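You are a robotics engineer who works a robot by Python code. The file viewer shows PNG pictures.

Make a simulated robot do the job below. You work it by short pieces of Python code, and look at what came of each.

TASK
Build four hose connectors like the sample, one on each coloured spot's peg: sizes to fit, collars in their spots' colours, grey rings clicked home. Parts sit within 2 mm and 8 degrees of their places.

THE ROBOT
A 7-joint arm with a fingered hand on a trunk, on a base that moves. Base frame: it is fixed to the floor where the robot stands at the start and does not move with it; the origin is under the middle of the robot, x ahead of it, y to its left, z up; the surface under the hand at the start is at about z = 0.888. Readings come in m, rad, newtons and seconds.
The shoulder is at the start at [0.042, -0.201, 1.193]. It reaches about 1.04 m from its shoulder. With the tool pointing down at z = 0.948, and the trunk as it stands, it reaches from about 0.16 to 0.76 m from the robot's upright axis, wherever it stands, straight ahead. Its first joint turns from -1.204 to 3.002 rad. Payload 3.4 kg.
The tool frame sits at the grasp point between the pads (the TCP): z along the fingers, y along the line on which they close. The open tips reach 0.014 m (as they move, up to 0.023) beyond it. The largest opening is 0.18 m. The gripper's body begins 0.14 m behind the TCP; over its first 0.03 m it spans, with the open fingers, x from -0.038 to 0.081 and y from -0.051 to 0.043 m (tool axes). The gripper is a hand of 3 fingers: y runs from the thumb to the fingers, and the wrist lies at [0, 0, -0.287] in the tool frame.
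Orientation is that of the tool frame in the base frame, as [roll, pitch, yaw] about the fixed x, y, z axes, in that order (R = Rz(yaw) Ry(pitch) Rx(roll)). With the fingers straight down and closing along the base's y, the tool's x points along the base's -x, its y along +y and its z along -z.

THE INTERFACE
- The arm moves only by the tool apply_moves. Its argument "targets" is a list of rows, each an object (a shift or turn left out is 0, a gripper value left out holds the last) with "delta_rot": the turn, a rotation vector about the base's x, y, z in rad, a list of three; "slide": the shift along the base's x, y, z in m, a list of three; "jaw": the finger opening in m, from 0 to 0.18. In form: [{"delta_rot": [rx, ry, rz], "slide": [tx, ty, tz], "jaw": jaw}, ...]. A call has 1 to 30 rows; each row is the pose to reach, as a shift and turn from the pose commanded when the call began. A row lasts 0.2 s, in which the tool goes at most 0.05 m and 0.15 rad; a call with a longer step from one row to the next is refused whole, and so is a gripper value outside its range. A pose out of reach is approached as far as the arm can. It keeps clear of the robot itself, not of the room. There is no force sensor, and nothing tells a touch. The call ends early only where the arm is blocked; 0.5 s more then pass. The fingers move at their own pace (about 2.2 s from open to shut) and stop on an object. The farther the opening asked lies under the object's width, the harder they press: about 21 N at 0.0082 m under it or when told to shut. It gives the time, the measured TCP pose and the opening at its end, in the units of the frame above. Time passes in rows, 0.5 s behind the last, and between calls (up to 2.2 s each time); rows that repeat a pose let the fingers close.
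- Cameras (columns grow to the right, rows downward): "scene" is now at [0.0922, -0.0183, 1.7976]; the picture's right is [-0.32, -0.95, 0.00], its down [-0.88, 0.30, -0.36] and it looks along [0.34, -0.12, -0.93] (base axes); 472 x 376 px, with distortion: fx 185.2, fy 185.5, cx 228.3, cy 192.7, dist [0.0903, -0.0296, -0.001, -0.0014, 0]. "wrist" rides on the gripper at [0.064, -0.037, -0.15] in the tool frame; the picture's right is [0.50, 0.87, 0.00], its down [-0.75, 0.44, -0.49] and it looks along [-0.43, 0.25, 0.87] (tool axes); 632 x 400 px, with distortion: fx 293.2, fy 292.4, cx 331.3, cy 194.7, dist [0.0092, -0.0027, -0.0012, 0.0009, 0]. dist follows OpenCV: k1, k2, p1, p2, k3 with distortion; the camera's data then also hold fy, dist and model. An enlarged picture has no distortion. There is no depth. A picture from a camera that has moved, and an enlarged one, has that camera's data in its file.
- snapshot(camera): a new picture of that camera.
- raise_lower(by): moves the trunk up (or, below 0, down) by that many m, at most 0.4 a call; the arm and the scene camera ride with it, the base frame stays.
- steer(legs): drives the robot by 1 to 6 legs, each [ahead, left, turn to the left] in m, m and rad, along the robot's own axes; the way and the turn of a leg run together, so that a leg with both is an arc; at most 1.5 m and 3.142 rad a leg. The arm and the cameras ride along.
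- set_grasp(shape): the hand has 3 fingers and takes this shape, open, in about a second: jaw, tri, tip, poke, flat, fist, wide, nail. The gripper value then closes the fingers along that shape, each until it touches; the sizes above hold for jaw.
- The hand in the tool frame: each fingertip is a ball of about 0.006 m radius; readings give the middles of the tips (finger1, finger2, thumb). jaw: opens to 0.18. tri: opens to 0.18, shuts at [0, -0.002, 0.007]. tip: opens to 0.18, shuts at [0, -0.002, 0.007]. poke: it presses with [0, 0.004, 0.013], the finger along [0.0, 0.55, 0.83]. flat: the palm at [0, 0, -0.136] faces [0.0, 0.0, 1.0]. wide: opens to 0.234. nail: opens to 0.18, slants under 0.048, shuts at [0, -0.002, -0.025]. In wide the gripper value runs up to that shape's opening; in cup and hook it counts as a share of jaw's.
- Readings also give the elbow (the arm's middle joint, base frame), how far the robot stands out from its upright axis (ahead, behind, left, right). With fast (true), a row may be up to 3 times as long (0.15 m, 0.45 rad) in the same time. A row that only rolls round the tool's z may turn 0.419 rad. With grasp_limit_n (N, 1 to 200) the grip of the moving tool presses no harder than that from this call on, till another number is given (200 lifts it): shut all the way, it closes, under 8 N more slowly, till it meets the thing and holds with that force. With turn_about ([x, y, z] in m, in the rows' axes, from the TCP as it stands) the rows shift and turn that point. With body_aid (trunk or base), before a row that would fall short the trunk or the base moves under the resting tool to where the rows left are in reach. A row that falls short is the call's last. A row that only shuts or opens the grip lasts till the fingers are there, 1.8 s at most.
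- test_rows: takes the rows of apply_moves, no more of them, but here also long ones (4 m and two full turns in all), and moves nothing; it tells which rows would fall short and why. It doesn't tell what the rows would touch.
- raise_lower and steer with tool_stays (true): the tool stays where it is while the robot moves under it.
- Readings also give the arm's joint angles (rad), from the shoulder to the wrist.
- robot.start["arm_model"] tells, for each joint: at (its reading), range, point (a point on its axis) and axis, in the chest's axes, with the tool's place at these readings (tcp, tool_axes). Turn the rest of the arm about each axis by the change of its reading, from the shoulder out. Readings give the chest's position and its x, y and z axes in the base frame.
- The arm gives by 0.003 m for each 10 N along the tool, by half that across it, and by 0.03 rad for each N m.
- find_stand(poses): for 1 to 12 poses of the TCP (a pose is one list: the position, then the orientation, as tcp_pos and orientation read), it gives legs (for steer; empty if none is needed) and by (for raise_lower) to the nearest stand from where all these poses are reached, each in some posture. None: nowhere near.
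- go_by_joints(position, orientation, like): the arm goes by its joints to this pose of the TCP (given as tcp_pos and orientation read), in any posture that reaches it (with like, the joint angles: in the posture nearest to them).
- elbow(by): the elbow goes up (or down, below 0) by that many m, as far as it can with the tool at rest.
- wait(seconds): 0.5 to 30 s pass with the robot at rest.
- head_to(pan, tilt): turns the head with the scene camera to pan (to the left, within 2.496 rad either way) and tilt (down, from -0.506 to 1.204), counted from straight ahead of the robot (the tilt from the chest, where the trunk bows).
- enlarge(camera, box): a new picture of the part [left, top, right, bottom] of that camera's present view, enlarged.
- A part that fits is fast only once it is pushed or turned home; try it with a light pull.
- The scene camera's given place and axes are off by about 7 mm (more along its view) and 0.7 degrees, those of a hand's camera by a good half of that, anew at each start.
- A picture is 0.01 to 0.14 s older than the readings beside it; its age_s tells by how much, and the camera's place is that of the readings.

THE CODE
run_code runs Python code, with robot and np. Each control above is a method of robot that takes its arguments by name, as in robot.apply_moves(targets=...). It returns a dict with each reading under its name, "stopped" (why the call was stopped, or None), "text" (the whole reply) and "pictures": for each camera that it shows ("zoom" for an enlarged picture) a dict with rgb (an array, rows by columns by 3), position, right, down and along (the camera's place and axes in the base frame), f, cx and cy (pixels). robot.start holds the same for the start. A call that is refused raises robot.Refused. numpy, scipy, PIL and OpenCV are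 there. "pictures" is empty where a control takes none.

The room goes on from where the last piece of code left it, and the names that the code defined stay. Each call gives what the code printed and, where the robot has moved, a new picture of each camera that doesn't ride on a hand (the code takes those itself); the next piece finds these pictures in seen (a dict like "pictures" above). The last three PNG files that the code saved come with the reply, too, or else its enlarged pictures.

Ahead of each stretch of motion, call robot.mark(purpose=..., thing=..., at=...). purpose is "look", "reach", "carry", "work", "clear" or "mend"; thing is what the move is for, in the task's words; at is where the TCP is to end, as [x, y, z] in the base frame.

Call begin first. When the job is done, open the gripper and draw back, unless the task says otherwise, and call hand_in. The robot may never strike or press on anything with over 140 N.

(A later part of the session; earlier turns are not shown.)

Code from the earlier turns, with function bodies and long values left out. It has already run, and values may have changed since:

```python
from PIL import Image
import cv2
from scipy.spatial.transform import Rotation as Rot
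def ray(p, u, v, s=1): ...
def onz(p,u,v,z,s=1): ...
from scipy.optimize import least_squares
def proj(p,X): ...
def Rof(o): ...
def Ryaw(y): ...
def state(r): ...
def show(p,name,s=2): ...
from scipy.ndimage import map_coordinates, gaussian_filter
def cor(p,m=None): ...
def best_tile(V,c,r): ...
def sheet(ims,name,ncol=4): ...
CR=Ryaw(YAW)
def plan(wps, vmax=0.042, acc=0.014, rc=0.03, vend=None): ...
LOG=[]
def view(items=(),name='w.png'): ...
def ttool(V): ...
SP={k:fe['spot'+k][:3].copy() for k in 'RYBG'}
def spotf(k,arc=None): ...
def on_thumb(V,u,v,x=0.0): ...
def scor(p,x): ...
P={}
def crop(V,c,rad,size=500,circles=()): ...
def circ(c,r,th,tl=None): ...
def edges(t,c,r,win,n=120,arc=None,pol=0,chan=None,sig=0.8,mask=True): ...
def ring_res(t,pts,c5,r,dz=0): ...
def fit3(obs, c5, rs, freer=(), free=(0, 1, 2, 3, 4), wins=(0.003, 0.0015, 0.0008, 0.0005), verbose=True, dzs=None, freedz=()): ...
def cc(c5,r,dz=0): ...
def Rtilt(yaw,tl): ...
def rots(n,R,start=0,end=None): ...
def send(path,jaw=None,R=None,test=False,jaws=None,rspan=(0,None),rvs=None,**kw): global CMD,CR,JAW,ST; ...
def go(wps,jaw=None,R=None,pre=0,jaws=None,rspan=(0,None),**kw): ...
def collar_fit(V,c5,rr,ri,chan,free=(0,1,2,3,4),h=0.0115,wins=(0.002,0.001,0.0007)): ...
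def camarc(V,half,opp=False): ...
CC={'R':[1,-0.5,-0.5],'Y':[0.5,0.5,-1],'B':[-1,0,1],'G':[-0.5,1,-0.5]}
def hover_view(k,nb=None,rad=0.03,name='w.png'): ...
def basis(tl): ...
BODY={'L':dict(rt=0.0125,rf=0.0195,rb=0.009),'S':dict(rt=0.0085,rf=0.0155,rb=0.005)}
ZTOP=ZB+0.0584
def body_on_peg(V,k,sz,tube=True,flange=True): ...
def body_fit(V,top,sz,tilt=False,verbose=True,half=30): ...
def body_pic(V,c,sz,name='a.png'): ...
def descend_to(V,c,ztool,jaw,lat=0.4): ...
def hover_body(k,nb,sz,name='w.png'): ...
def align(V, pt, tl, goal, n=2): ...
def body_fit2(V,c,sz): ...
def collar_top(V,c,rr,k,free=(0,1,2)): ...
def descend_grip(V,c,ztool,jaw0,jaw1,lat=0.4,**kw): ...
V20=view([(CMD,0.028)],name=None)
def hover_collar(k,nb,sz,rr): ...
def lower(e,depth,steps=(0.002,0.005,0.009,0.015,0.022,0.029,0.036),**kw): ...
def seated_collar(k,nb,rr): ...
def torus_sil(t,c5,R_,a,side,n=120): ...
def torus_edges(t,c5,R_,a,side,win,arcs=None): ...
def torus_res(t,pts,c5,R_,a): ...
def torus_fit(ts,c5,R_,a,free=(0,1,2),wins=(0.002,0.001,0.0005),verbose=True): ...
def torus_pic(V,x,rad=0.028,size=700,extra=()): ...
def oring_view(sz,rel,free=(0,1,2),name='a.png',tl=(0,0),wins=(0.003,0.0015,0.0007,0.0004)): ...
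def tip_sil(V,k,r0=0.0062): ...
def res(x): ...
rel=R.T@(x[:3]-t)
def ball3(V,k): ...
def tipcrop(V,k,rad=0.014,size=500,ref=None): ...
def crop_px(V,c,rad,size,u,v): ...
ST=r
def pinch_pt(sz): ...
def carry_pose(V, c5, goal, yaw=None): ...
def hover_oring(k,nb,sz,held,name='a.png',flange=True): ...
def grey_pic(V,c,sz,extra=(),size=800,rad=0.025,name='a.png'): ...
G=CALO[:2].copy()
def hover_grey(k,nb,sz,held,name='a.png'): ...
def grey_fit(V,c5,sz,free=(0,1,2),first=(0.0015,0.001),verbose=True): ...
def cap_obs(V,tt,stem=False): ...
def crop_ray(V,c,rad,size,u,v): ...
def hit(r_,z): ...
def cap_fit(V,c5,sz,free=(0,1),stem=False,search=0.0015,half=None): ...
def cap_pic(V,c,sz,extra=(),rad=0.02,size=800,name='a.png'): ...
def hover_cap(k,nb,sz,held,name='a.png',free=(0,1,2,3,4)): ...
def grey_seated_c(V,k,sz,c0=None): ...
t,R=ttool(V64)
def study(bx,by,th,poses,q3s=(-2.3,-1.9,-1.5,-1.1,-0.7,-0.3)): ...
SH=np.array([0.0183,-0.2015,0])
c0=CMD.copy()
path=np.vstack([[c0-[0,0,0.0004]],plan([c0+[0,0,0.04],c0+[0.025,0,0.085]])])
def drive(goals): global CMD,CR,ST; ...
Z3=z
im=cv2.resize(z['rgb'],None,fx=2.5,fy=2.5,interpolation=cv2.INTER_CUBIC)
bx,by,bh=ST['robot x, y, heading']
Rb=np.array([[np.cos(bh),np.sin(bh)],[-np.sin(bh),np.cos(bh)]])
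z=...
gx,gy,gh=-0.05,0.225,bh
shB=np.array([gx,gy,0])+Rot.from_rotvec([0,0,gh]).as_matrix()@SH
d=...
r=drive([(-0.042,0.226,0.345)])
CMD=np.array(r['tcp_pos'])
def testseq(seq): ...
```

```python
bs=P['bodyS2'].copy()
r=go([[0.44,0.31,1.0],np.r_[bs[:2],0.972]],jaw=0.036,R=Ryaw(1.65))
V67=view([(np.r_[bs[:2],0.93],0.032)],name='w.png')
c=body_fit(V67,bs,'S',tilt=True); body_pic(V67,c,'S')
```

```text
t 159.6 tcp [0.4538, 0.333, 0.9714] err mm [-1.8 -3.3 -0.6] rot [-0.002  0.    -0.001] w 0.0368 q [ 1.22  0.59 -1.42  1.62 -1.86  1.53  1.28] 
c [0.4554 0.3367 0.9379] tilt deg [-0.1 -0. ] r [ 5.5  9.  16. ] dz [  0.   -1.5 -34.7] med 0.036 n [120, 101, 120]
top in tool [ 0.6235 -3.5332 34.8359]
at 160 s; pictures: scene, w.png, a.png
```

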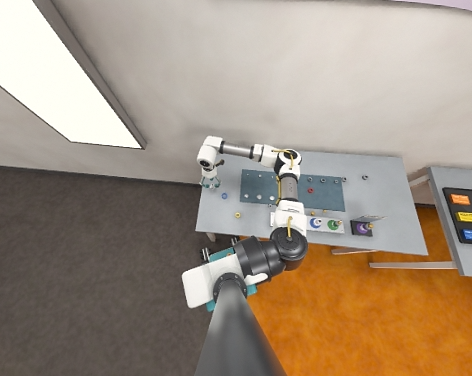

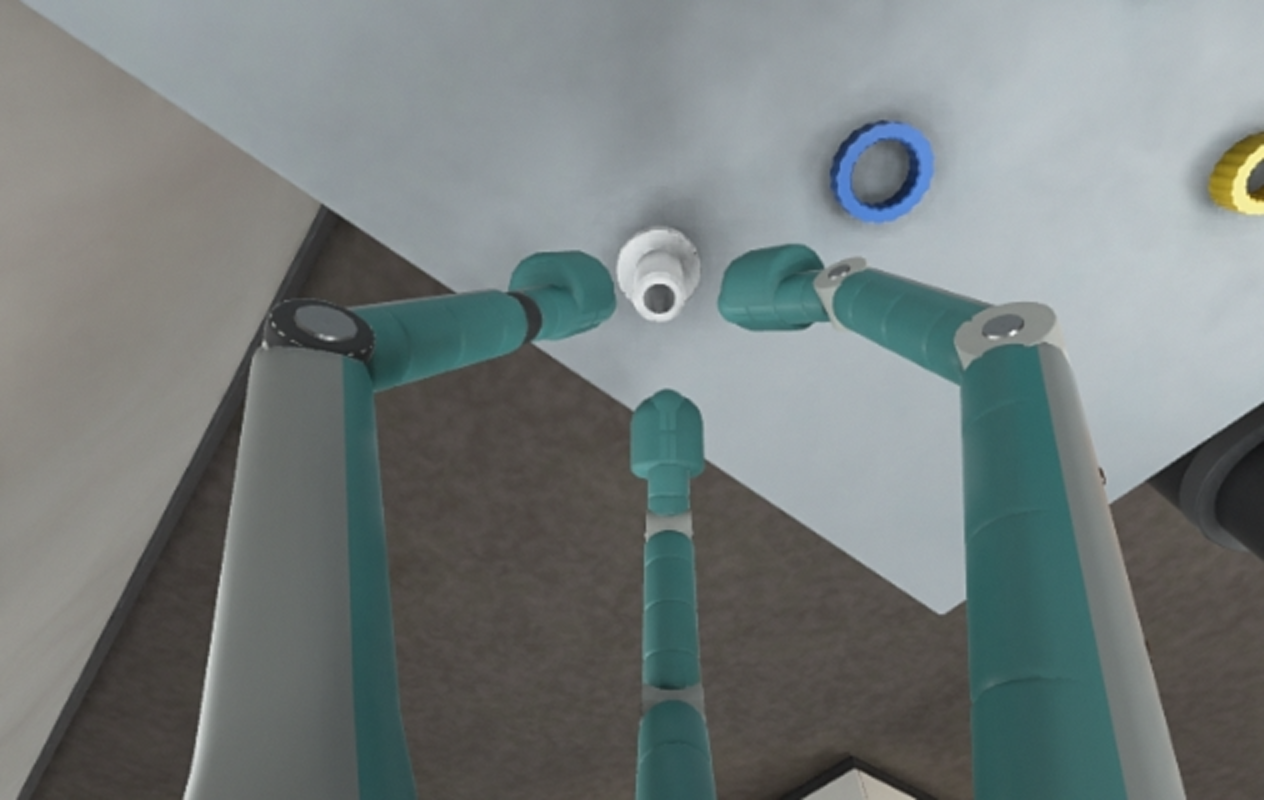

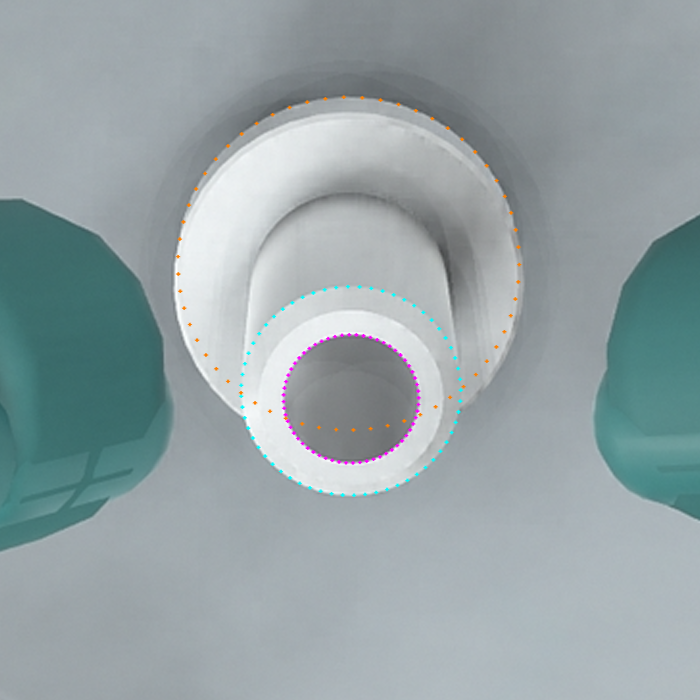

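```python
CMD=CMD+[-0.0015,-0.0035,0]
r=descend_to(V67,c,-0.010,0.029)
V68=view([(CMD+[0,0,0.0],0.03)],name=None)
t,R=ttool(V68); c=body_fit(V68,t+R@np.r_[G,-0.010],'S',tilt=False)
rel=R.T@(c[:3]-t); d=R@np.r_[rel[:2]-G,0]; print('corr',d*1000)
if np.linalg.norm(d)<0.003:
    r=send([CMD+d,CMD+d,CMD+d],jaws=[0.029,0.011,0.011])
    V69=view([(CMD+[0,0,0.0],0.03)],name=None)
    t,R=ttool(V69); c=body_fit(V69,t+R@np.r_[G,-0.010],'S',tilt=True); body_pic(V69,c,'S')
```

```text
t 161.3 tcp [0.4589, 0.3359, 0.9437] err mm [ 0.7  4.4 16.6] rot [ 0.002 -0.     0.001] w 0.0328 q [ 1.18  0.57 -1.44  1.56 -1.89  1.48  1.24] 
Traceback (most recent call last):
  File "code118", line 4, in <module>
    t,R=ttool(V68); c=body_fit(V68,t+R@np.r_[G,-0.010],'S',tilt=False)
                      ~~~~~~~~^^^^^^^^^^^^^^^^^^^^^^^^^^^^^^^^^^^^^^^^
  File "code42", line 6, in body_fit
    c,_,_=fit3([(tt,0,0,dict(pol=1))],c,[B['rb']],free=(0,1,2),wins=(0.001,0.0005),verbose=False)
          ~~~~^^^^^^^^^^^^^^^^^^^^^^^^^^^^^^^^^^^^^^^^^^^^^^^^^^^^^^^^^^^^^^^^^^^^^^^^^^^^^^^^^^^
  File "code32", line 51, in fit3
    s=least_squares(res,x0,loss='cauchy',f_scale=max(w/5,0.0001),x_scale=xs); c5,rs,dzs=mk(s.x)
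  File "code32", line 49, in res
    c,r_,d_=mk(x); return np.concatenate([ring_res(t,p_,c,r_[ri],d_[di]) for (t,ri,di,kw),p_ in zip(obs,E) if len(p_)])
                          ~~~~~~~~~~~~~~^^^^^^^^^^^^^^^^^^^^^^^^^^^^^^^^^^^^^^^^^^^^^^^^^^^^^^^^^^^^^^^^^^^^^^^^^^^^^^^
ValueError: need at least one array to concatenate
at 161 s; pictures: scene, 563_zoom.png
```

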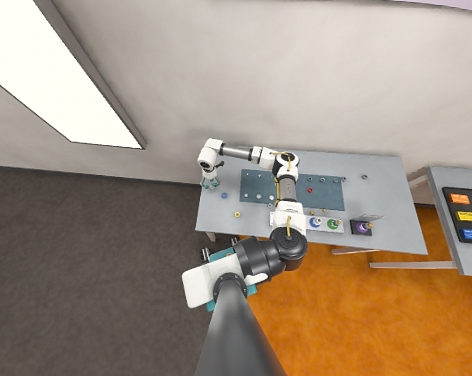

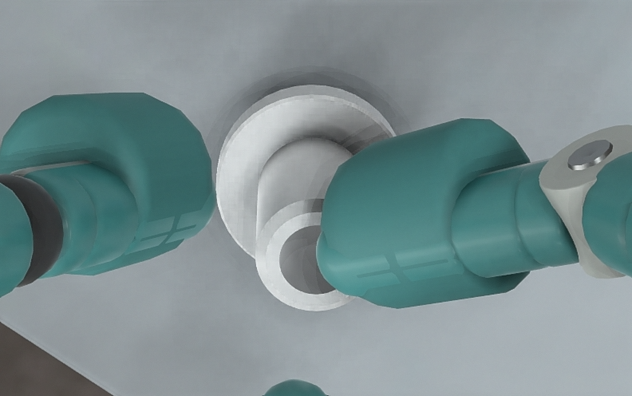

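```python
print(ST['text'])
show(V68['full'],'w.png')
print(V67['st']['fingertips'],V67['st']['tcp_pos'],ttool(V67)[0],ttool(V68)[0])
print(LOG[-1][0],LOG[-2][0])
```

```text
time_s: 161.3
tcp_pos: [0.4589, 0.3359, 0.9437]
orientation: [-3.141, 0.002, -1.491]
width: 0.0328
shape: jaw
fingertips: [[0.009, 0.0051, -0.0005], [-0.0229, 0.0126, 0.0084], [0.0002, -0.0204, 0.0076]]
joint angles: [1.185, 0.572, -1.436, 1.557, -1.892, 1.482, 1.239]
elbow: [0.4068, -0.0199, 1.2704]
joints allow a turn about the tool's z of: [2.094, -4.189]
trunk travel left (down, up): [-0.501, 0.042]
robot x, y, heading: [-0.0407, 0.2271, 0.342]
stands out: [0.609, 0.286, 0.27, 0.455]
chest position: [-0.041, 0.2326, 1.3957]
chest axes: [[0.9422, 0.3349, -0.0002], [-0.3349, 0.9422, -0.0031], [-0.0008, 0.003, 1.0]]
head pan, tilt: [-0.33, 1.201]
[[0.0202, 0.0125, 0.0069], [-0.0205, 0.011, 0.0067], [0.0003, -0.0245, 0.0067]] [0.4538, 0.333, 0.9714] [0.452  0.3371 0.9727] [0.4577 0.337  0.945 ]
[0.4582 0.3315 0.9271] [0.4556 0.3363 0.972 ]
at 161 s; pictures: w.png
```

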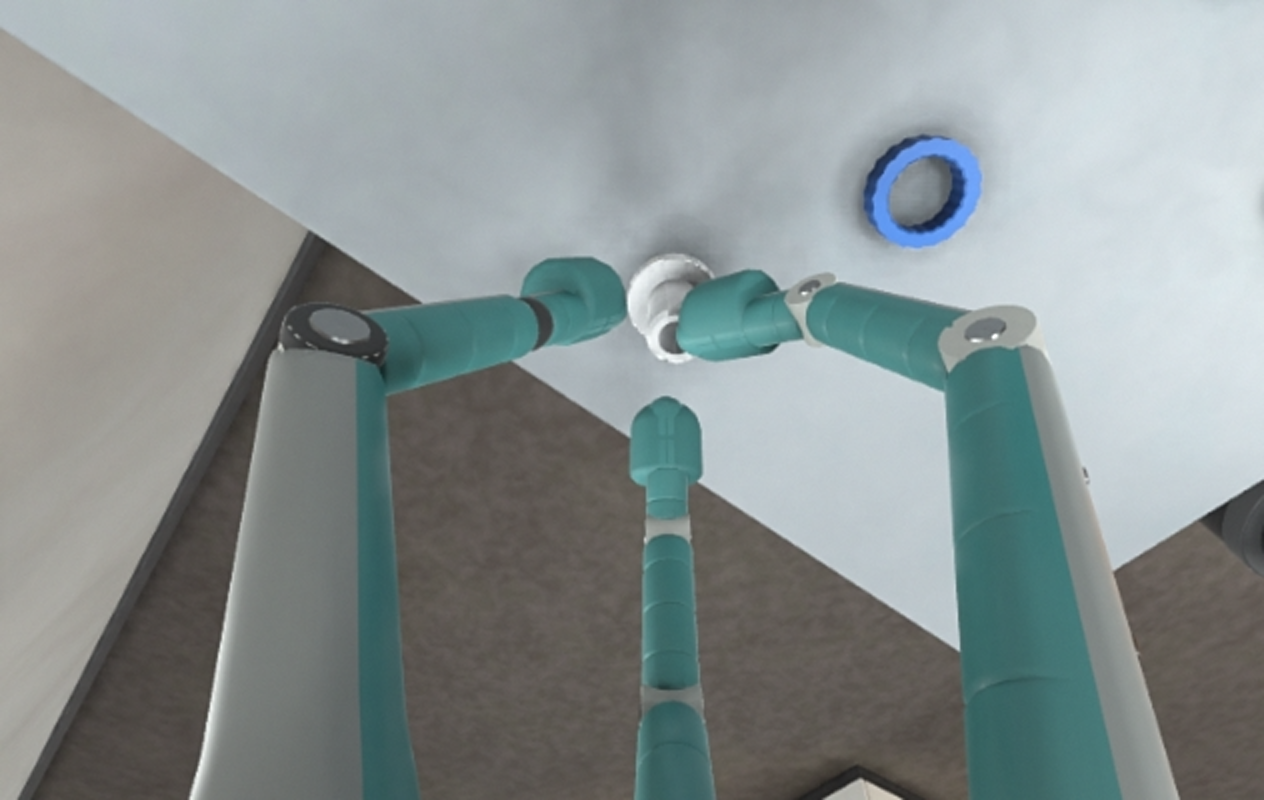

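```python
Vn=view([(np.r_[0.4554,0.3367,0.925],0.03),(np.r_[0.401,0.259,0.889],0.03)],name=None)
print('now',ttool(Vn)[0],Vn['full'].get('age_s'),[k for k in Vn['full']])
cf,_,_=fit3([(Vn['tiles'][0],0,0,dict(arc=(np.radians(300),np.radians(400))))],np.r_[0.4554,0.3367,0.9379-0.0347,0,0],[0.016],free=(0,1),wins=(0.004,0.002,0.001,0.0005))
ct,_,_=fit3([(Vn['tiles'][0],0,0,dict(pol=1,arc=(np.radians(-30),np.radians(150))))],np.r_[0.4554,0.3367,0.9379,0,0],[0.0055],free=(0,1),wins=(0.004,0.002,0.001,0.0005))
def colc(p,c0):
    cb,_,_=fit3([(p,0,0,dict(pol=-1,chan=CC['B'],n=240))],np.r_[c0,0,0],[0.0182],free=(0,1),wins=(0.005,0.003,0.002)); return cb
for v in (V67,V68,Vn): colc(v['full'],[0.401,0.259,0.8905])
sheet([crop(Vn,np.r_[0.4554,0.3367,0.925],0.03,800,[cc(cf,0.016),cc(ct,0.0055)])],'a.png',1)
w=robot.snapshot(camera='wrist'); print(w['text'])
```

```text
now [0.4577 0.337  0.945 ] 0.034 ['position', 'right', 'down', 'along', 'f', 'cx', 'cy', 'fy', 'dist', 'model', 'age_s', 'rgb']
c [0.4559 0.3359 0.9032] tilt deg [0. 0.] r [16.] dz [0.] med 0.029 n [120]
c [0.4558 0.3357 0.9379] tilt deg [0. 0.] r [5.5] dz [0.] med 0.002 n [119]
c [0.4026 0.2604 0.8905] tilt deg [0. 0.] r [18.2] dz [0.] med 0.173 n [231]
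c [0.403  0.2595 0.8905] tilt deg [0. 0.] r [18.2] dz [0.] med 0.139 n [233]
c [0.403  0.2595 0.8905] tilt deg [0. 0.] r [18.2] dz [0.] med 0.147 n [234]
taken
at 161 s; pictures: a.png
```

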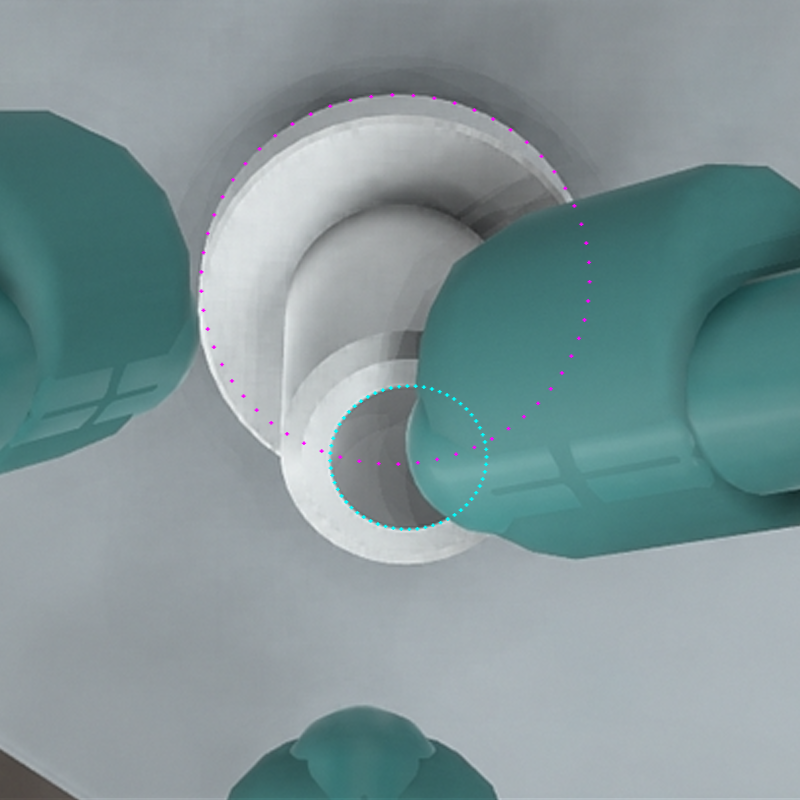

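```python
robot.mark(purpose='mend',thing='small body for the yellow peg (fingertip landed on its rim)',at=[0.458,0.336,0.965])
c0=CMD.copy(); u=np.array([np.cos(1.12),np.sin(1.12),0])
r=send([c0+u*0.002+[0,0,0.004],c0+u*0.004+[0,0,0.009],c0+u*0.005+[0,0,0.014],c0+u*0.005+[0,0,0.020],c0+u*0.005+[0,0,0.028],c0+u*0.005+[0,0,0.036]])
print(r['fingertips'],r['chest position'],r['chest axes'][2],V67['st']['chest position'],V67['st']['chest axes'][2])
V70=view([(np.r_[0.4558,0.3359,0.93],0.032)],name='w.png')
print(ttool(V70)[0])
c=body_fit(V70,[0.4558,0.3359,0.9379],'S',tilt=True); body_pic(V70,c,'S')
```

```text
t 163.0 tcp [0.4599, 0.3389, 0.9639] err mm [-0.5  2.9  0.8] rot [-0.     0.001 -0.001] w 0.0302 q [ 1.21  0.58 -1.42  1.58 -1.87  1.52  1.26] 
[[0.0198, 0.0105, 0.0071], [-0.0189, 0.0101, 0.0074], [0.0002, -0.0204, 0.0076]] [-0.0352, 0.2348, 1.3943] [0.0034, 0.0045, 1.0] [-0.035, 0.2349, 1.3945] [0.0035, 0.0046, 1.0]
[0.4598 0.3396 0.964 ]
Traceback (most recent call last):
  File "code121", line 7, in <module>
    c=body_fit(V70,[0.4558,0.3359,0.9379],'S',tilt=True); body_pic(V70,c,'S')
  File "code42", line 6, in body_fit
    c,_,_=fit3([(tt,0,0,dict(pol=1))],c,[B['rb']],free=(0,1,2),wins=(0.001,0.0005),verbose=False)
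          ~~~~^^^^^^^^^^^^^^^^^^^^^^^^^^^^^^^^^^^^^^^^^^^^^^^^^^^^^^^^^^^^^^^^^^^^^^^^^^^^^^^^^^^
  File "code32", line 51, in fit3
    s=least_squares(res,x0,loss='cauchy',f_scale=max(w/5,0.0001),x_scale=xs); c5,rs,dzs=mk(s.x)
  File "code32", line 49, in res
    c,r_,d_=mk(x); return np.concatenate([ring_res(t,p_,c,r_[ri],d_[di]) for (t,ri,di,kw),p_ in zip(obs,E) if len(p_)])
                          ~~~~~~~~~~~~~~^^^^^^^^^^^^^^^^^^^^^^^^^^^^^^^^^^^^^^^^^^^^^^^^^^^^^^^^^^^^^^^^^^^^^^^^^^^^^^^
ValueError: need at least one array to concatenate
at 163 s; pictures: scene, w.png
```

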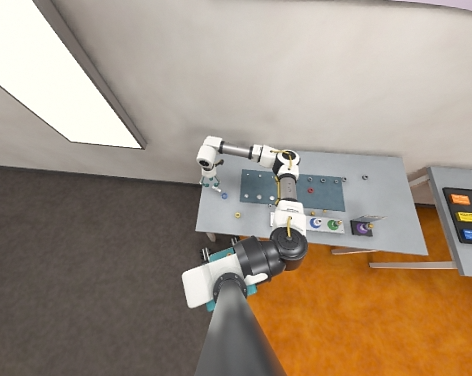

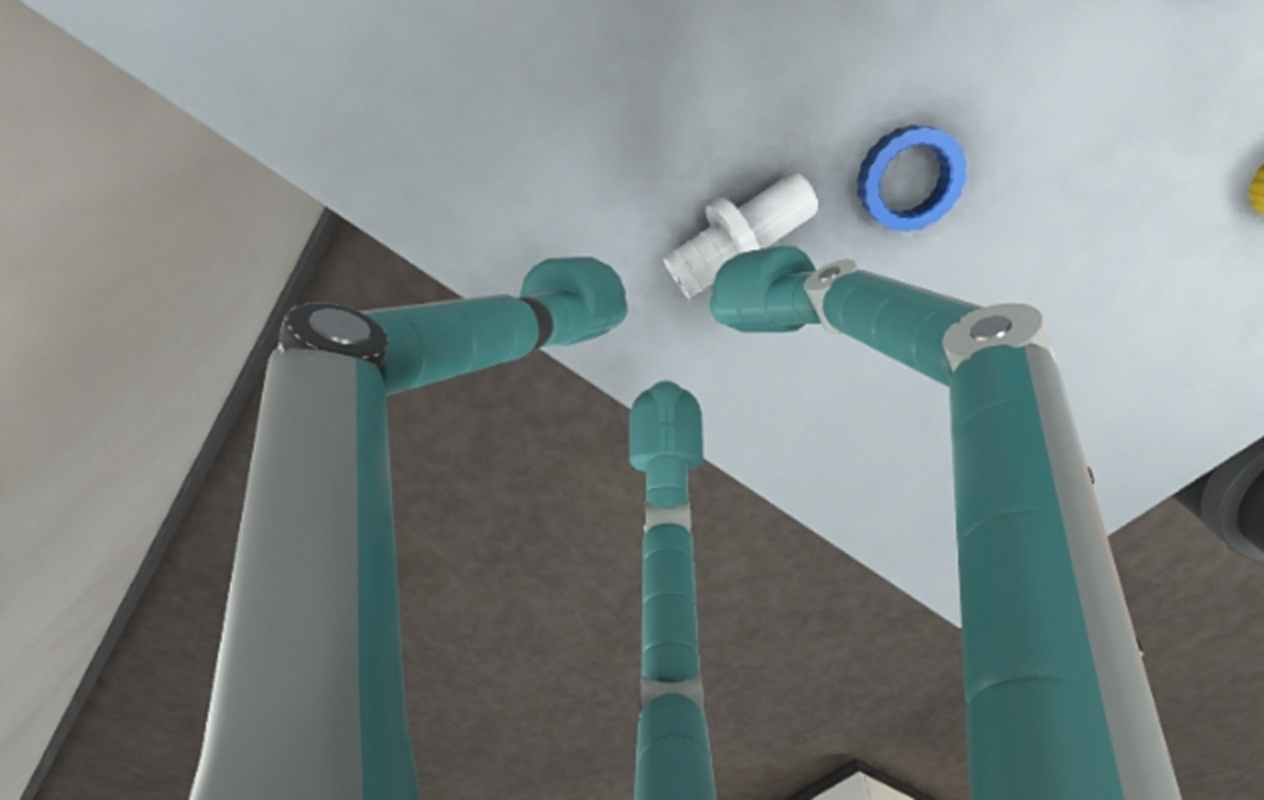

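```python
for c_,s_ in LOG[-14:]:
    print(s_['time_s'],np.round(c_,4),s_['tcp_pos'],s_['robot x, y, heading'],s_['chest position'],s_['chest axes'][0],s_['chest axes'][2])
Va=view([(np.r_[0.44,0.315,0.89],0.04)],name=None)
print(ttool(V70)[0],ttool(Va)[0])
a=V70['full']['rgb'].astype(float); b=Va['full']['rgb'].astype(float)
print(np.abs(gaussian_filter(a-b,(2,2,0))).max())
im=crop(Va,np.r_[0.44,0.315,0.89],0.045,1000); sheet([im],'a.png',1)
```

```text
134.7 [ 0.2307 -0.3805  0.9917] [0.2303, -0.3814, 0.9917] [0.0011, 0.0015, -0.002] [0.0014, 0.0004, 1.392] [1.0, 0.0, -0.002] [0.002, -0.0001, 1.0]
135.4 [ 0.2296 -0.3783  0.9882] [0.2307, -0.379, 0.9886] [0.0011, 0.0015, -0.002] [0.0016, 0.0004, 1.392] [1.0, 0.0, -0.0021] [0.0021, -0.0001, 1.0]
136.7 [ 0.2292 -0.3785  0.9754] [0.2303, -0.3789, 0.9766] [0.0011, 0.0015, -0.002] [0.0015, 0.0004, 1.392] [1.0, 0.0, -0.002] [0.002, -0.0001, 1.0]
138.4 [ 0.2292 -0.3785  0.9764] [0.2289, -0.3801, 0.9758] [0.0011, 0.0015, -0.002] [0.0015, 0.0004, 1.392] [1.0, 0.0, -0.002] [0.002, -0.0001, 1.0]
141.3 [ 0.5548 -0.2938  0.978 ] [0.5554, -0.2944, 0.9766] [0.0012, 0.0015, -0.002] [0.0049, 0.0006, 1.3929] [1.0, 0.0, -0.0042] [0.0042, 0.0008, 1.0]
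145.0 [ 0.5527 -0.2942  0.936 ] [0.5524, -0.2932, 0.9356] [0.0011, 0.0015, -0.002] [0.0039, 0.0008, 1.395] [1.0, 0.0, -0.0041] [0.0041, 0.0008, 1.0]
148.1 [ 0.2394 -0.2803  0.9741] [0.2392, -0.2813, 0.9743] [0.001, 0.0015, -0.002] [0.0022, 0.0008, 1.3954] [1.0, -0.0001, -0.0024] [0.0024, 0.0003, 1.0]
150.0 [ 0.2401 -0.2795  0.9476] [0.2399, -0.2795, 0.9485] [0.0011, 0.0015, -0.002] [0.0023, 0.0008, 1.3954] [1.0, 0.0, -0.0024] [0.0024, 0.0004, 1.0]
152.5 [ 0.2651 -0.2795  1.0326] [0.2634, -0.282, 1.0316] [0.0011, 0.0015, -0.002] [0.0024, 0.0008, 1.3954] [1.0, 0.0, -0.0025] [0.0025, 0.0004, 1.0]
154.6 [ 0.2315 -0.1346  1.0326] [0.2353, -0.1336, 1.0327] [-0.1195, 0.0249, 0.388] [-0.1099, 0.0281, 1.3961] [0.9265, 0.3763, -0.0051] [0.0057, -0.0005, 1.0]
156.9 [0.3026 0.052  1.0326] [0.3041, 0.0557, 1.0321] [-0.0407, 0.2275, 0.342] [-0.0365, 0.2319, 1.3947] [0.9422, 0.3351, -0.0031] [0.0025, 0.002, 1.0]
159.6 [0.4556 0.3363 0.972 ] [0.4538, 0.333, 0.9714] [-0.0406, 0.2272, 0.342] [-0.035, 0.2349, 1.3945] [0.9422, 0.335, -0.0049] [0.0035, 0.0046, 1.0]
161.3 [0.4582 0.3315 0.9271] [0.4589, 0.3359, 0.9437] [-0.0407, 0.2271, 0.342] [-0.041, 0.2326, 1.3957] [0.9422, 0.3349, -0.0002] [-0.0008, 0.003, 1.0]
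163.0 [0.4604 0.336  0.9631] [0.4599, 0.3389, 0.9639] [-0.0405, 0.2273, 0.342] [-0.0352, 0.2348, 1.3943] [0.9422, 0.3349, -0.0047] [0.0034, 0.0045, 1.0]
[0.4598 0.3396 0.964 ] [0.4598 0.3396 0.964 ]
3.4162352425457794
at 163 s; pictures: a.png
```

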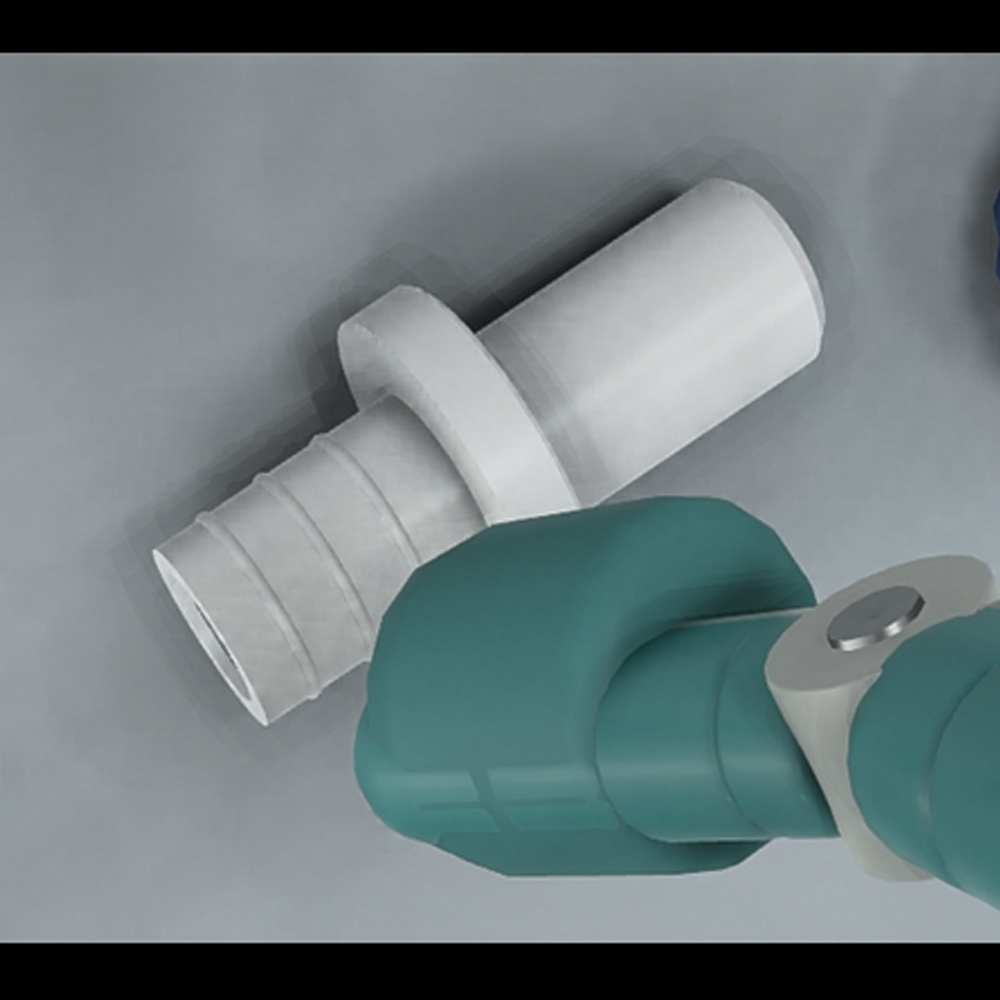

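```python
def crop_ray(V,c,rad,size):
    t=best_tile(V,np.array(c),rad); pc=cor(t); uv=proj(pc,c)[0]; h=rad*t['f']/np.dot(np.array(c)-pc['position'],pc['along']); k=size/(2*h)
    return pc,(lambda u,v: np.array([(u-size/2)/k+uv[0],(v-size/2)/k+uv[1]]))
pc,f_=crop_ray(Va,np.r_[0.44,0.315,0.89],0.045,1000)
def axis_of(az,el): return np.array([np.cos(az)*np.cos(el),np.sin(az)*np.cos(el),np.sin(el)])
def circ3(c,a,r,n=90):
    e1=np.cross(a,[0,0,1.] if abs(a[2])<0.9 else [1.,0,0]); e1/=np.linalg.norm(e1); e2=np.cross(a,e1); th=np.linspace(0,2*np.pi,n,endpoint=False)
    return c+r*(np.outer(np.cos(th),e1)+np.outer(np.sin(th),e2))
sil=[(490,324),(690,189),(595,496),(805,366)]
cir=[((0.0584,0.0088),[(153,551),(266,725),(212,607),(248,668),(190,648)]),((0.0015,0.009),[(718,179),(790,243),(820,325)]),((0.0347-0.0005,0.016),[(352,323),(405,356),(465,440),(500,520)]),((0.0291+0.0008,0.016),[(412,286),(465,328),(530,425),(572,505)])]
def res(x):
    top=x[:3]; a=axis_of(x[3],x[4]); out=[]
    for p_ in sil:
        o,d=ray(pc,*f_(*p_)); n=np.cross(d,a); n/=np.linalg.norm(n); out.append(abs((top-o)@n)-0.009)
    for (s,r_),ps in cir:
        uv=proj(pc,circ3(top+a*s,a,r_,1440))
        for p_ in ps: out.append(np.linalg.norm(uv-f_(*p_),axis=1).min()*0.22/pc['f'])
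    out.append(0.3*(top[2]+a[2]*0.0015-0.009*np.cos(x[4])-0.8795)); out.append(0.3*(top[2]+a[2]*0.0296-0.016*np.cos(x[4])-0.8795))
    return np.array(out)*1000
s=least_squares(res,[0.435,0.285,0.888,1.15,0.24],x_scale=[1e-3]*3+[0.03]*2,diff_step=1e-4); xb=s.x
print(xb,np.round(s.fun,2))
ab=axis_of(xb[3],xb[4])
def body3(top,a,sz='S'):
    B=BODY[sz]; return [circ3(top+a*0.0015,a,B['rt'],60),circ3(top+a*0.0296,a,B['rf'],60),circ3(top+a*0.0342,a,B['rf'],60),circ3(top+a*0.0584,a,B['rt']-0.0002,60),circ3(top,a,B['rb'],60)]
sheet([crop(Va,np.r_[0.44,0.315,0.89],0.045,1000,body3(xb[:3],ab))],'a.png',1)
colc(Va['full'],[0.403,0.2595,0.8905])
```

```text
[0.4331 0.2858 0.8882 1.1255 0.2749] [-0.14  0.01 -0.59  0.11  0.01  0.36  0.33  0.23  0.88  0.02  0.37  0.21  0.56  0.18  0.49  1.3   0.6   0.76  0.35  0.38  0.12  0.39]
c [0.4029 0.2591 0.8905] tilt deg [0. 0.] r [18.2] dz [0.] med 0.208 n [240]
at 163 s; pictures: a.png
```

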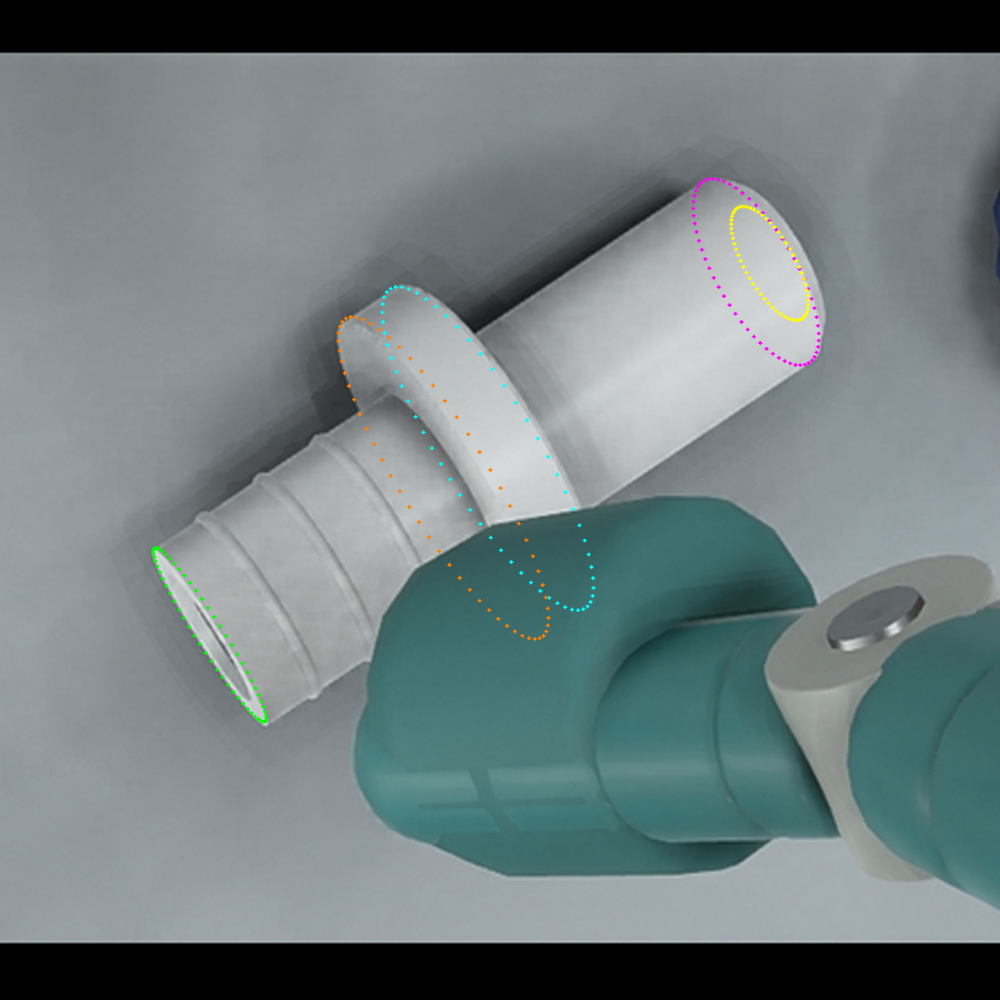

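```python
print(V20['st']['tcp_pos'],ttool(V20)[0],V20['st']['fingertips'])
CMD=CMD+[0,0.003,0]   # back to the offset that the readings show
cb=np.array([0.403,0.2592,0.8905])
robot.mark(purpose='reach',thing='large blue collar',at=[0.403,0.259,0.894])
r=go([np.r_[cb[:2]+[0.015,0.02],0.955],np.r_[cb[:2]+[0.001,0],0.928]],jaw=0.053,R=Ryaw(1.36),vmax=0.03,acc=0.01)
V71=view([(cb,0.032)],name='w.png')
c=collar_top(V71,cb,0.0182,'B')
sheet([crop(V71,c[:3],0.032,700,[cc(c,0.0182)])],'a.png',1)
```

```text
[0.3896, -0.6269, 0.8934] [ 0.3891 -0.6253  0.8946] [[0.0162, 0.0088, 0.0058], [-0.0167, 0.0103, 0.0066], [-0.0003, -0.0172, 0.0062]]
t 164.9 tcp [0.4051, 0.2582, 0.9279] err mm [ 1.1 -1.  -0.1] rot [-0.    -0.001 -0.002] w 0.0531 q [ 1.11  0.78 -1.45  1.85 -1.94  1.46  1.62] 
c [0.404  0.2602 0.8904] tilt deg [0. 0.] r [18.2] dz [0.] med 0.174 n [240]
in tool [-0.552   2.5275 38.1543]
at 165 s; pictures: scene, w.png, a.png
```

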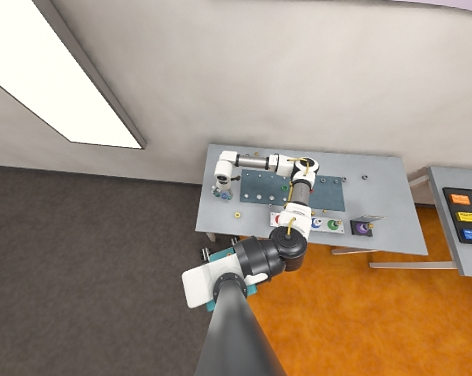

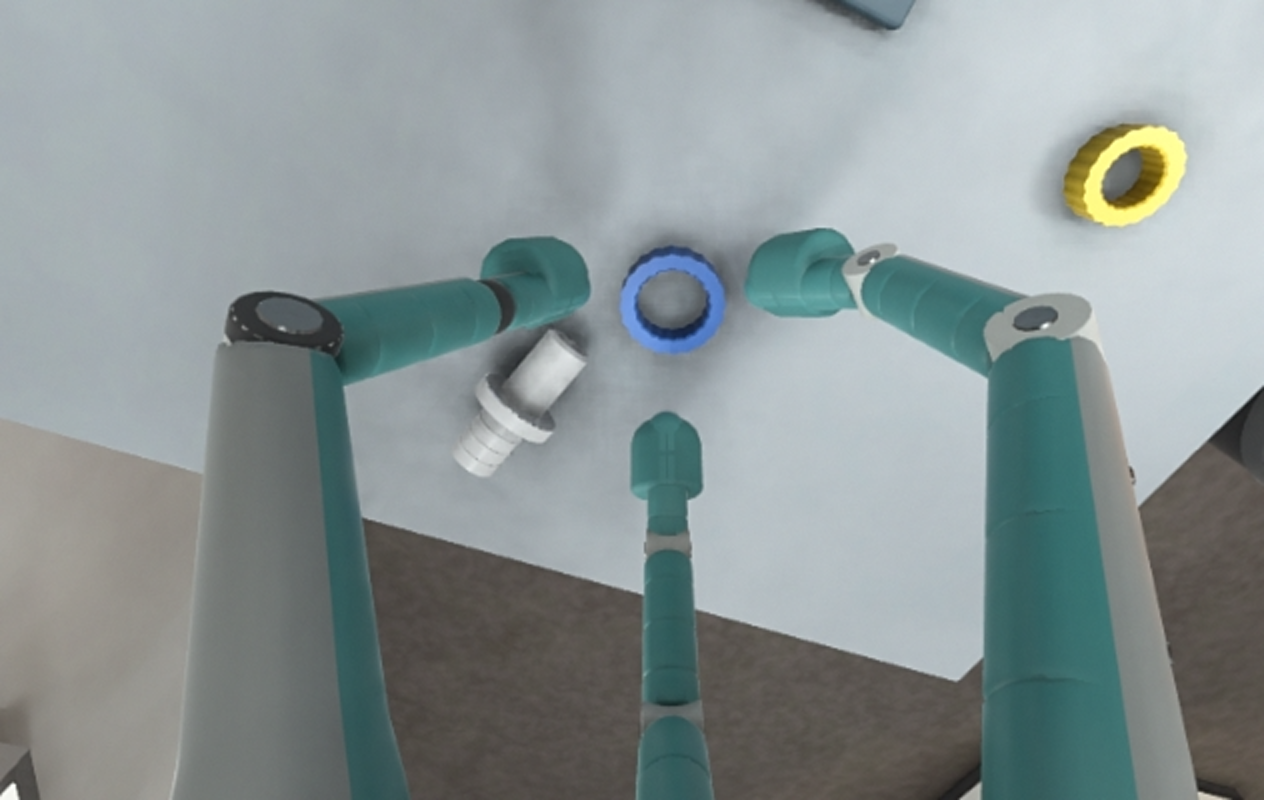

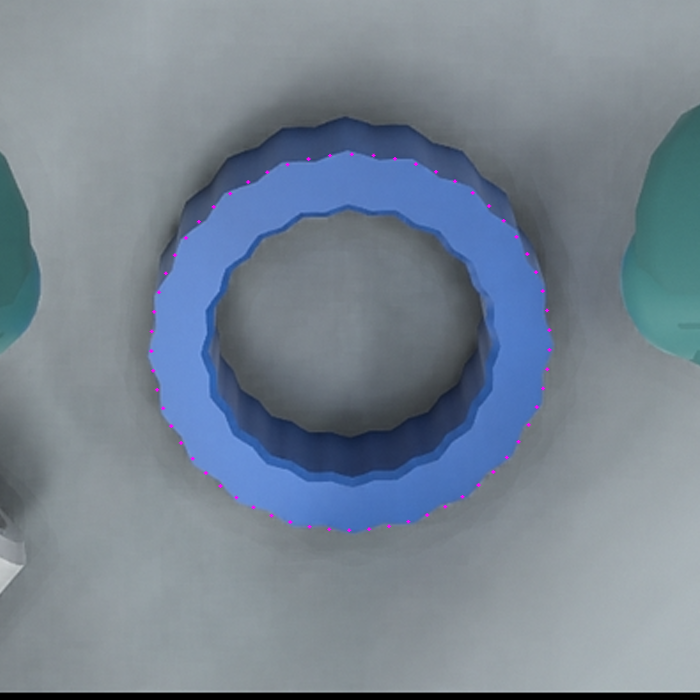

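```python
r=descend_grip(V71,c,0.0052,0.053,0.030)
print(r['fingertips'])
V72=view([(CMD+[0,0,-0.005],0.03)],name=None); t,R=ttool(V72)
c=collar_fit(V72,np.r_[t+R@np.r_[G,0.005],0,0],0.0182,0.0,CC['B'])
sheet([crop(V72,c[:3],0.032,700,[cc(c,0.0182),cc(c,0.0182,-0.0115)])],'a.png',1)
```

```text
t 167.7 tcp [0.4026, 0.257, 0.8953] err mm [ 0.5 -2.3  0.3] rot [-0.    -0.001 -0.002] w 0.0357 q [ 1.06  0.77 -1.47  1.81 -1.99  1.41  1.61] 
[[0.0178, 0.0111, 0.0062], [-0.0178, 0.0101, 0.0071], [0.0001, -0.0237, 0.0061]]
c [0.4041 0.2596 0.8914] tilt deg [-0.9 -0.1] r [18.2] dz [  0.  -11.5] med 0.175 n [165, 80]
in tool [-1.3246 -0.736   4.8131] axis in tool deg [0.2101 0.9699]
at 168 s; pictures: scene, a.png
```

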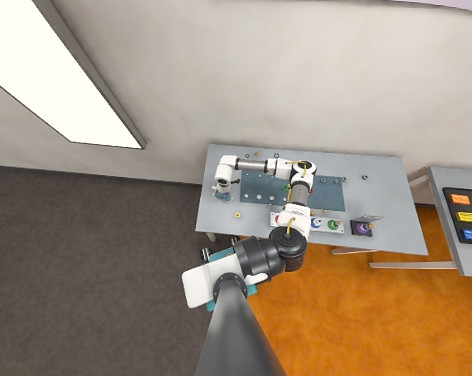

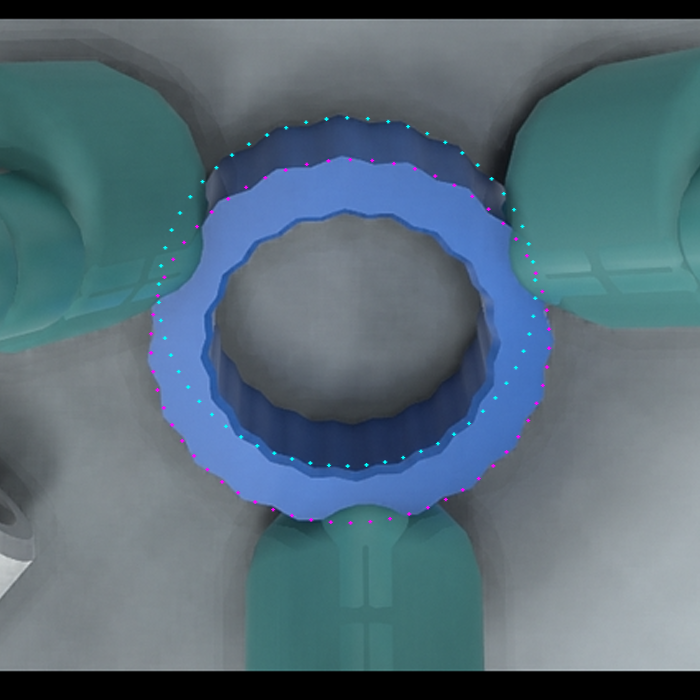

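```python
held=R.T@(c[:3]-t)
c[3:]=c[3:]*0.5
tg,Rn=carry_pose(V72,c,np.r_[SP['B'][:2],ZTOP+0.006+0.0115],yaw=1.3)
robot.mark(purpose='carry',thing='large blue collar to the blue peg',at=[float(a) for a in tg-[0,0,0.035]])
r=go([CMD+[0,0,0.06],[0.35,0.0,1.0],tg+[0.015,0.03,0.018],tg],R=Rn,rc=0.05)
V73,c,e=hover_collar('B','Y','L',0.0182)
```

```text
t 172.7 tcp [0.238, -0.2807, 0.9798] err mm [0.9 0.3 0.3] rot [ 0.001 -0.    -0.004] w 0.0356 q [ 1.05  2.26 -1.81  1.99 -1.5   0.87  0.28] 
dpose [ 1.08 -1.95 -1.04 -1.02 -0.    1.37] sd [0.33 0.28 0.32 1.36 1.42 0.72] [(108, 0.047), (83, 0.064)]
tool [ 0.2378 -0.2819  0.9795] cmd [ 0.2371 -0.281   0.9795] [ 0.0005  0.0005 -0.0027]
c [ 0.2403 -0.2814  0.9741] tilt deg [ 1.1 -0.7] r [18.2] dz [  0.  -11.5] med 0.169 n [167, 80]
in tool [-1.2419 -2.3527  5.3396] axis in tool deg [ 0.375  -0.6353]
flange-peg [ 0.46   -0.1966]
tube-peg [ 0.441  -0.3532]
collar bottom - tube top [ 1.541  -1.0037  5.4171]
at 173 s; pictures: scene, a.png
```

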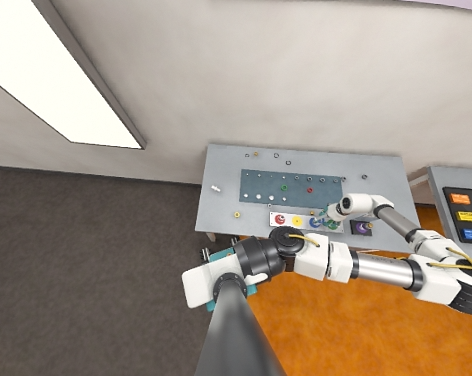

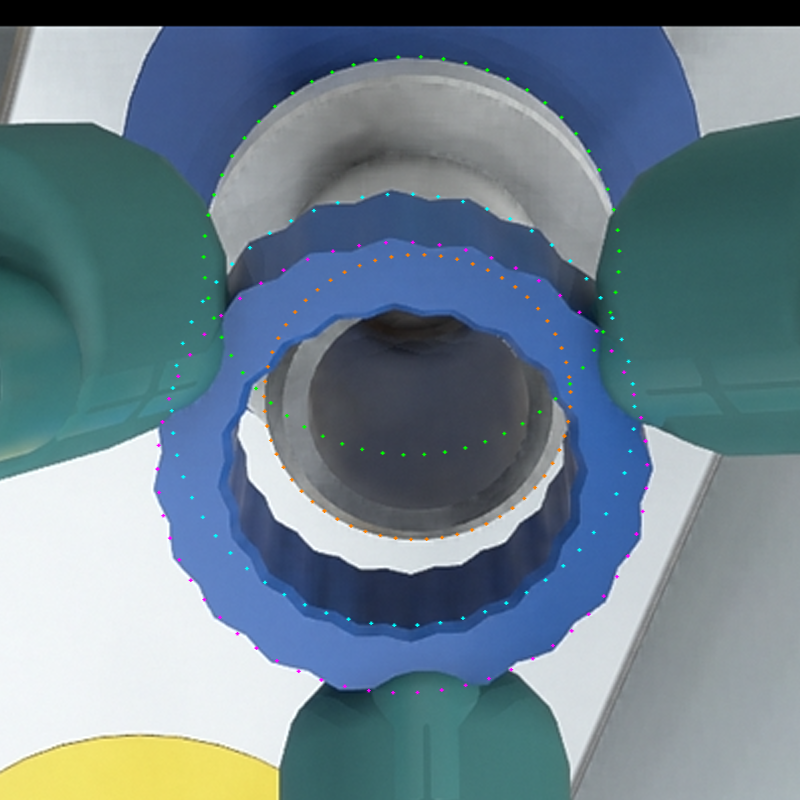

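```python
t,R=ttool(V73); held=R.T@(c[:3]-t)
r=send([CMD+[-e[0]*0.8,-e[1]*0.8,-0.0015],CMD+[-e[0],-e[1],-0.0035]])
V74,c,e=hover_collar('B','Y','L',0.0182)
if np.hypot(*e[:2])<0.0009:
    r=lower(e,e[2]+0.0291-0.0005,steps=(0.002,0.005,0.010,0.017,0.024))
    V75=seated_collar('B','Y',0.0182)
```

```text
t 173.5 tcp [0.2356, -0.2808, 0.9759] err mm [ 0.1 -0.8 -0.1] rot [ 0.001 -0.    -0.004] w 0.0357 q [ 1.05  2.25 -1.82  1.99 -1.51  0.86  0.28] 
dpose [ 0.23 -1.04 -1.1  -1.    0.15 -0.17] sd [0.33 0.28 0.31 1.34 1.41 0.72] [(109, 0.046), (87, 0.059)]
tool [ 0.2357 -0.2811  0.9759] cmd [ 0.2355 -0.28    0.976 ] [-0.0003 -0.0011 -0.0021]
c [ 0.2383 -0.2805  0.9705] tilt deg [ 0.6 -0.3] r [18.2] dz [  0.  -11.5] med 0.177 n [167, 80]
in tool [-1.3067 -2.4082  5.3507] axis in tool deg [ 0.21   -0.2134]
flange-peg [ 0.4425 -0.163 ]
tube-peg [ 0.346  -0.3069]
collar bottom - tube top [-0.2372 -0.2238  1.8496]
t 175.3 tcp [0.2365, -0.2799, 0.9465] err mm [ 0.7 -0.2  0.9] rot [ 0.001 -0.    -0.004] w 0.0357 q [ 1.05  2.19 -1.88  1.96 -1.54  0.79  0.31] 
dpose [ 0.04 -0.14 -0.87 -0.64  0.24  1.29] sd [0.29 0.23 0.32 1.36 1.41 0.8 ] [(85, 0.047), (86, 0.064)]
tool [ 0.2368 -0.2803  0.9457] cmd [ 0.2358 -0.2797  0.9456] [-0.0005 -0.0003 -0.003 ]
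c [ 0.2394 -0.2798  0.9408] tilt deg [ 1.6 -0.2] r [18.2] dz [  0.  -11.5] med 0.164 n [125, 80]
in tool [-1.1934 -2.4196  4.901 ] axis in tool deg [-0.166  -1.0621]
collar bottom - flange top [0.9704 0.0888 1.2091]
at 175 s; pictures: scene, a.png
```

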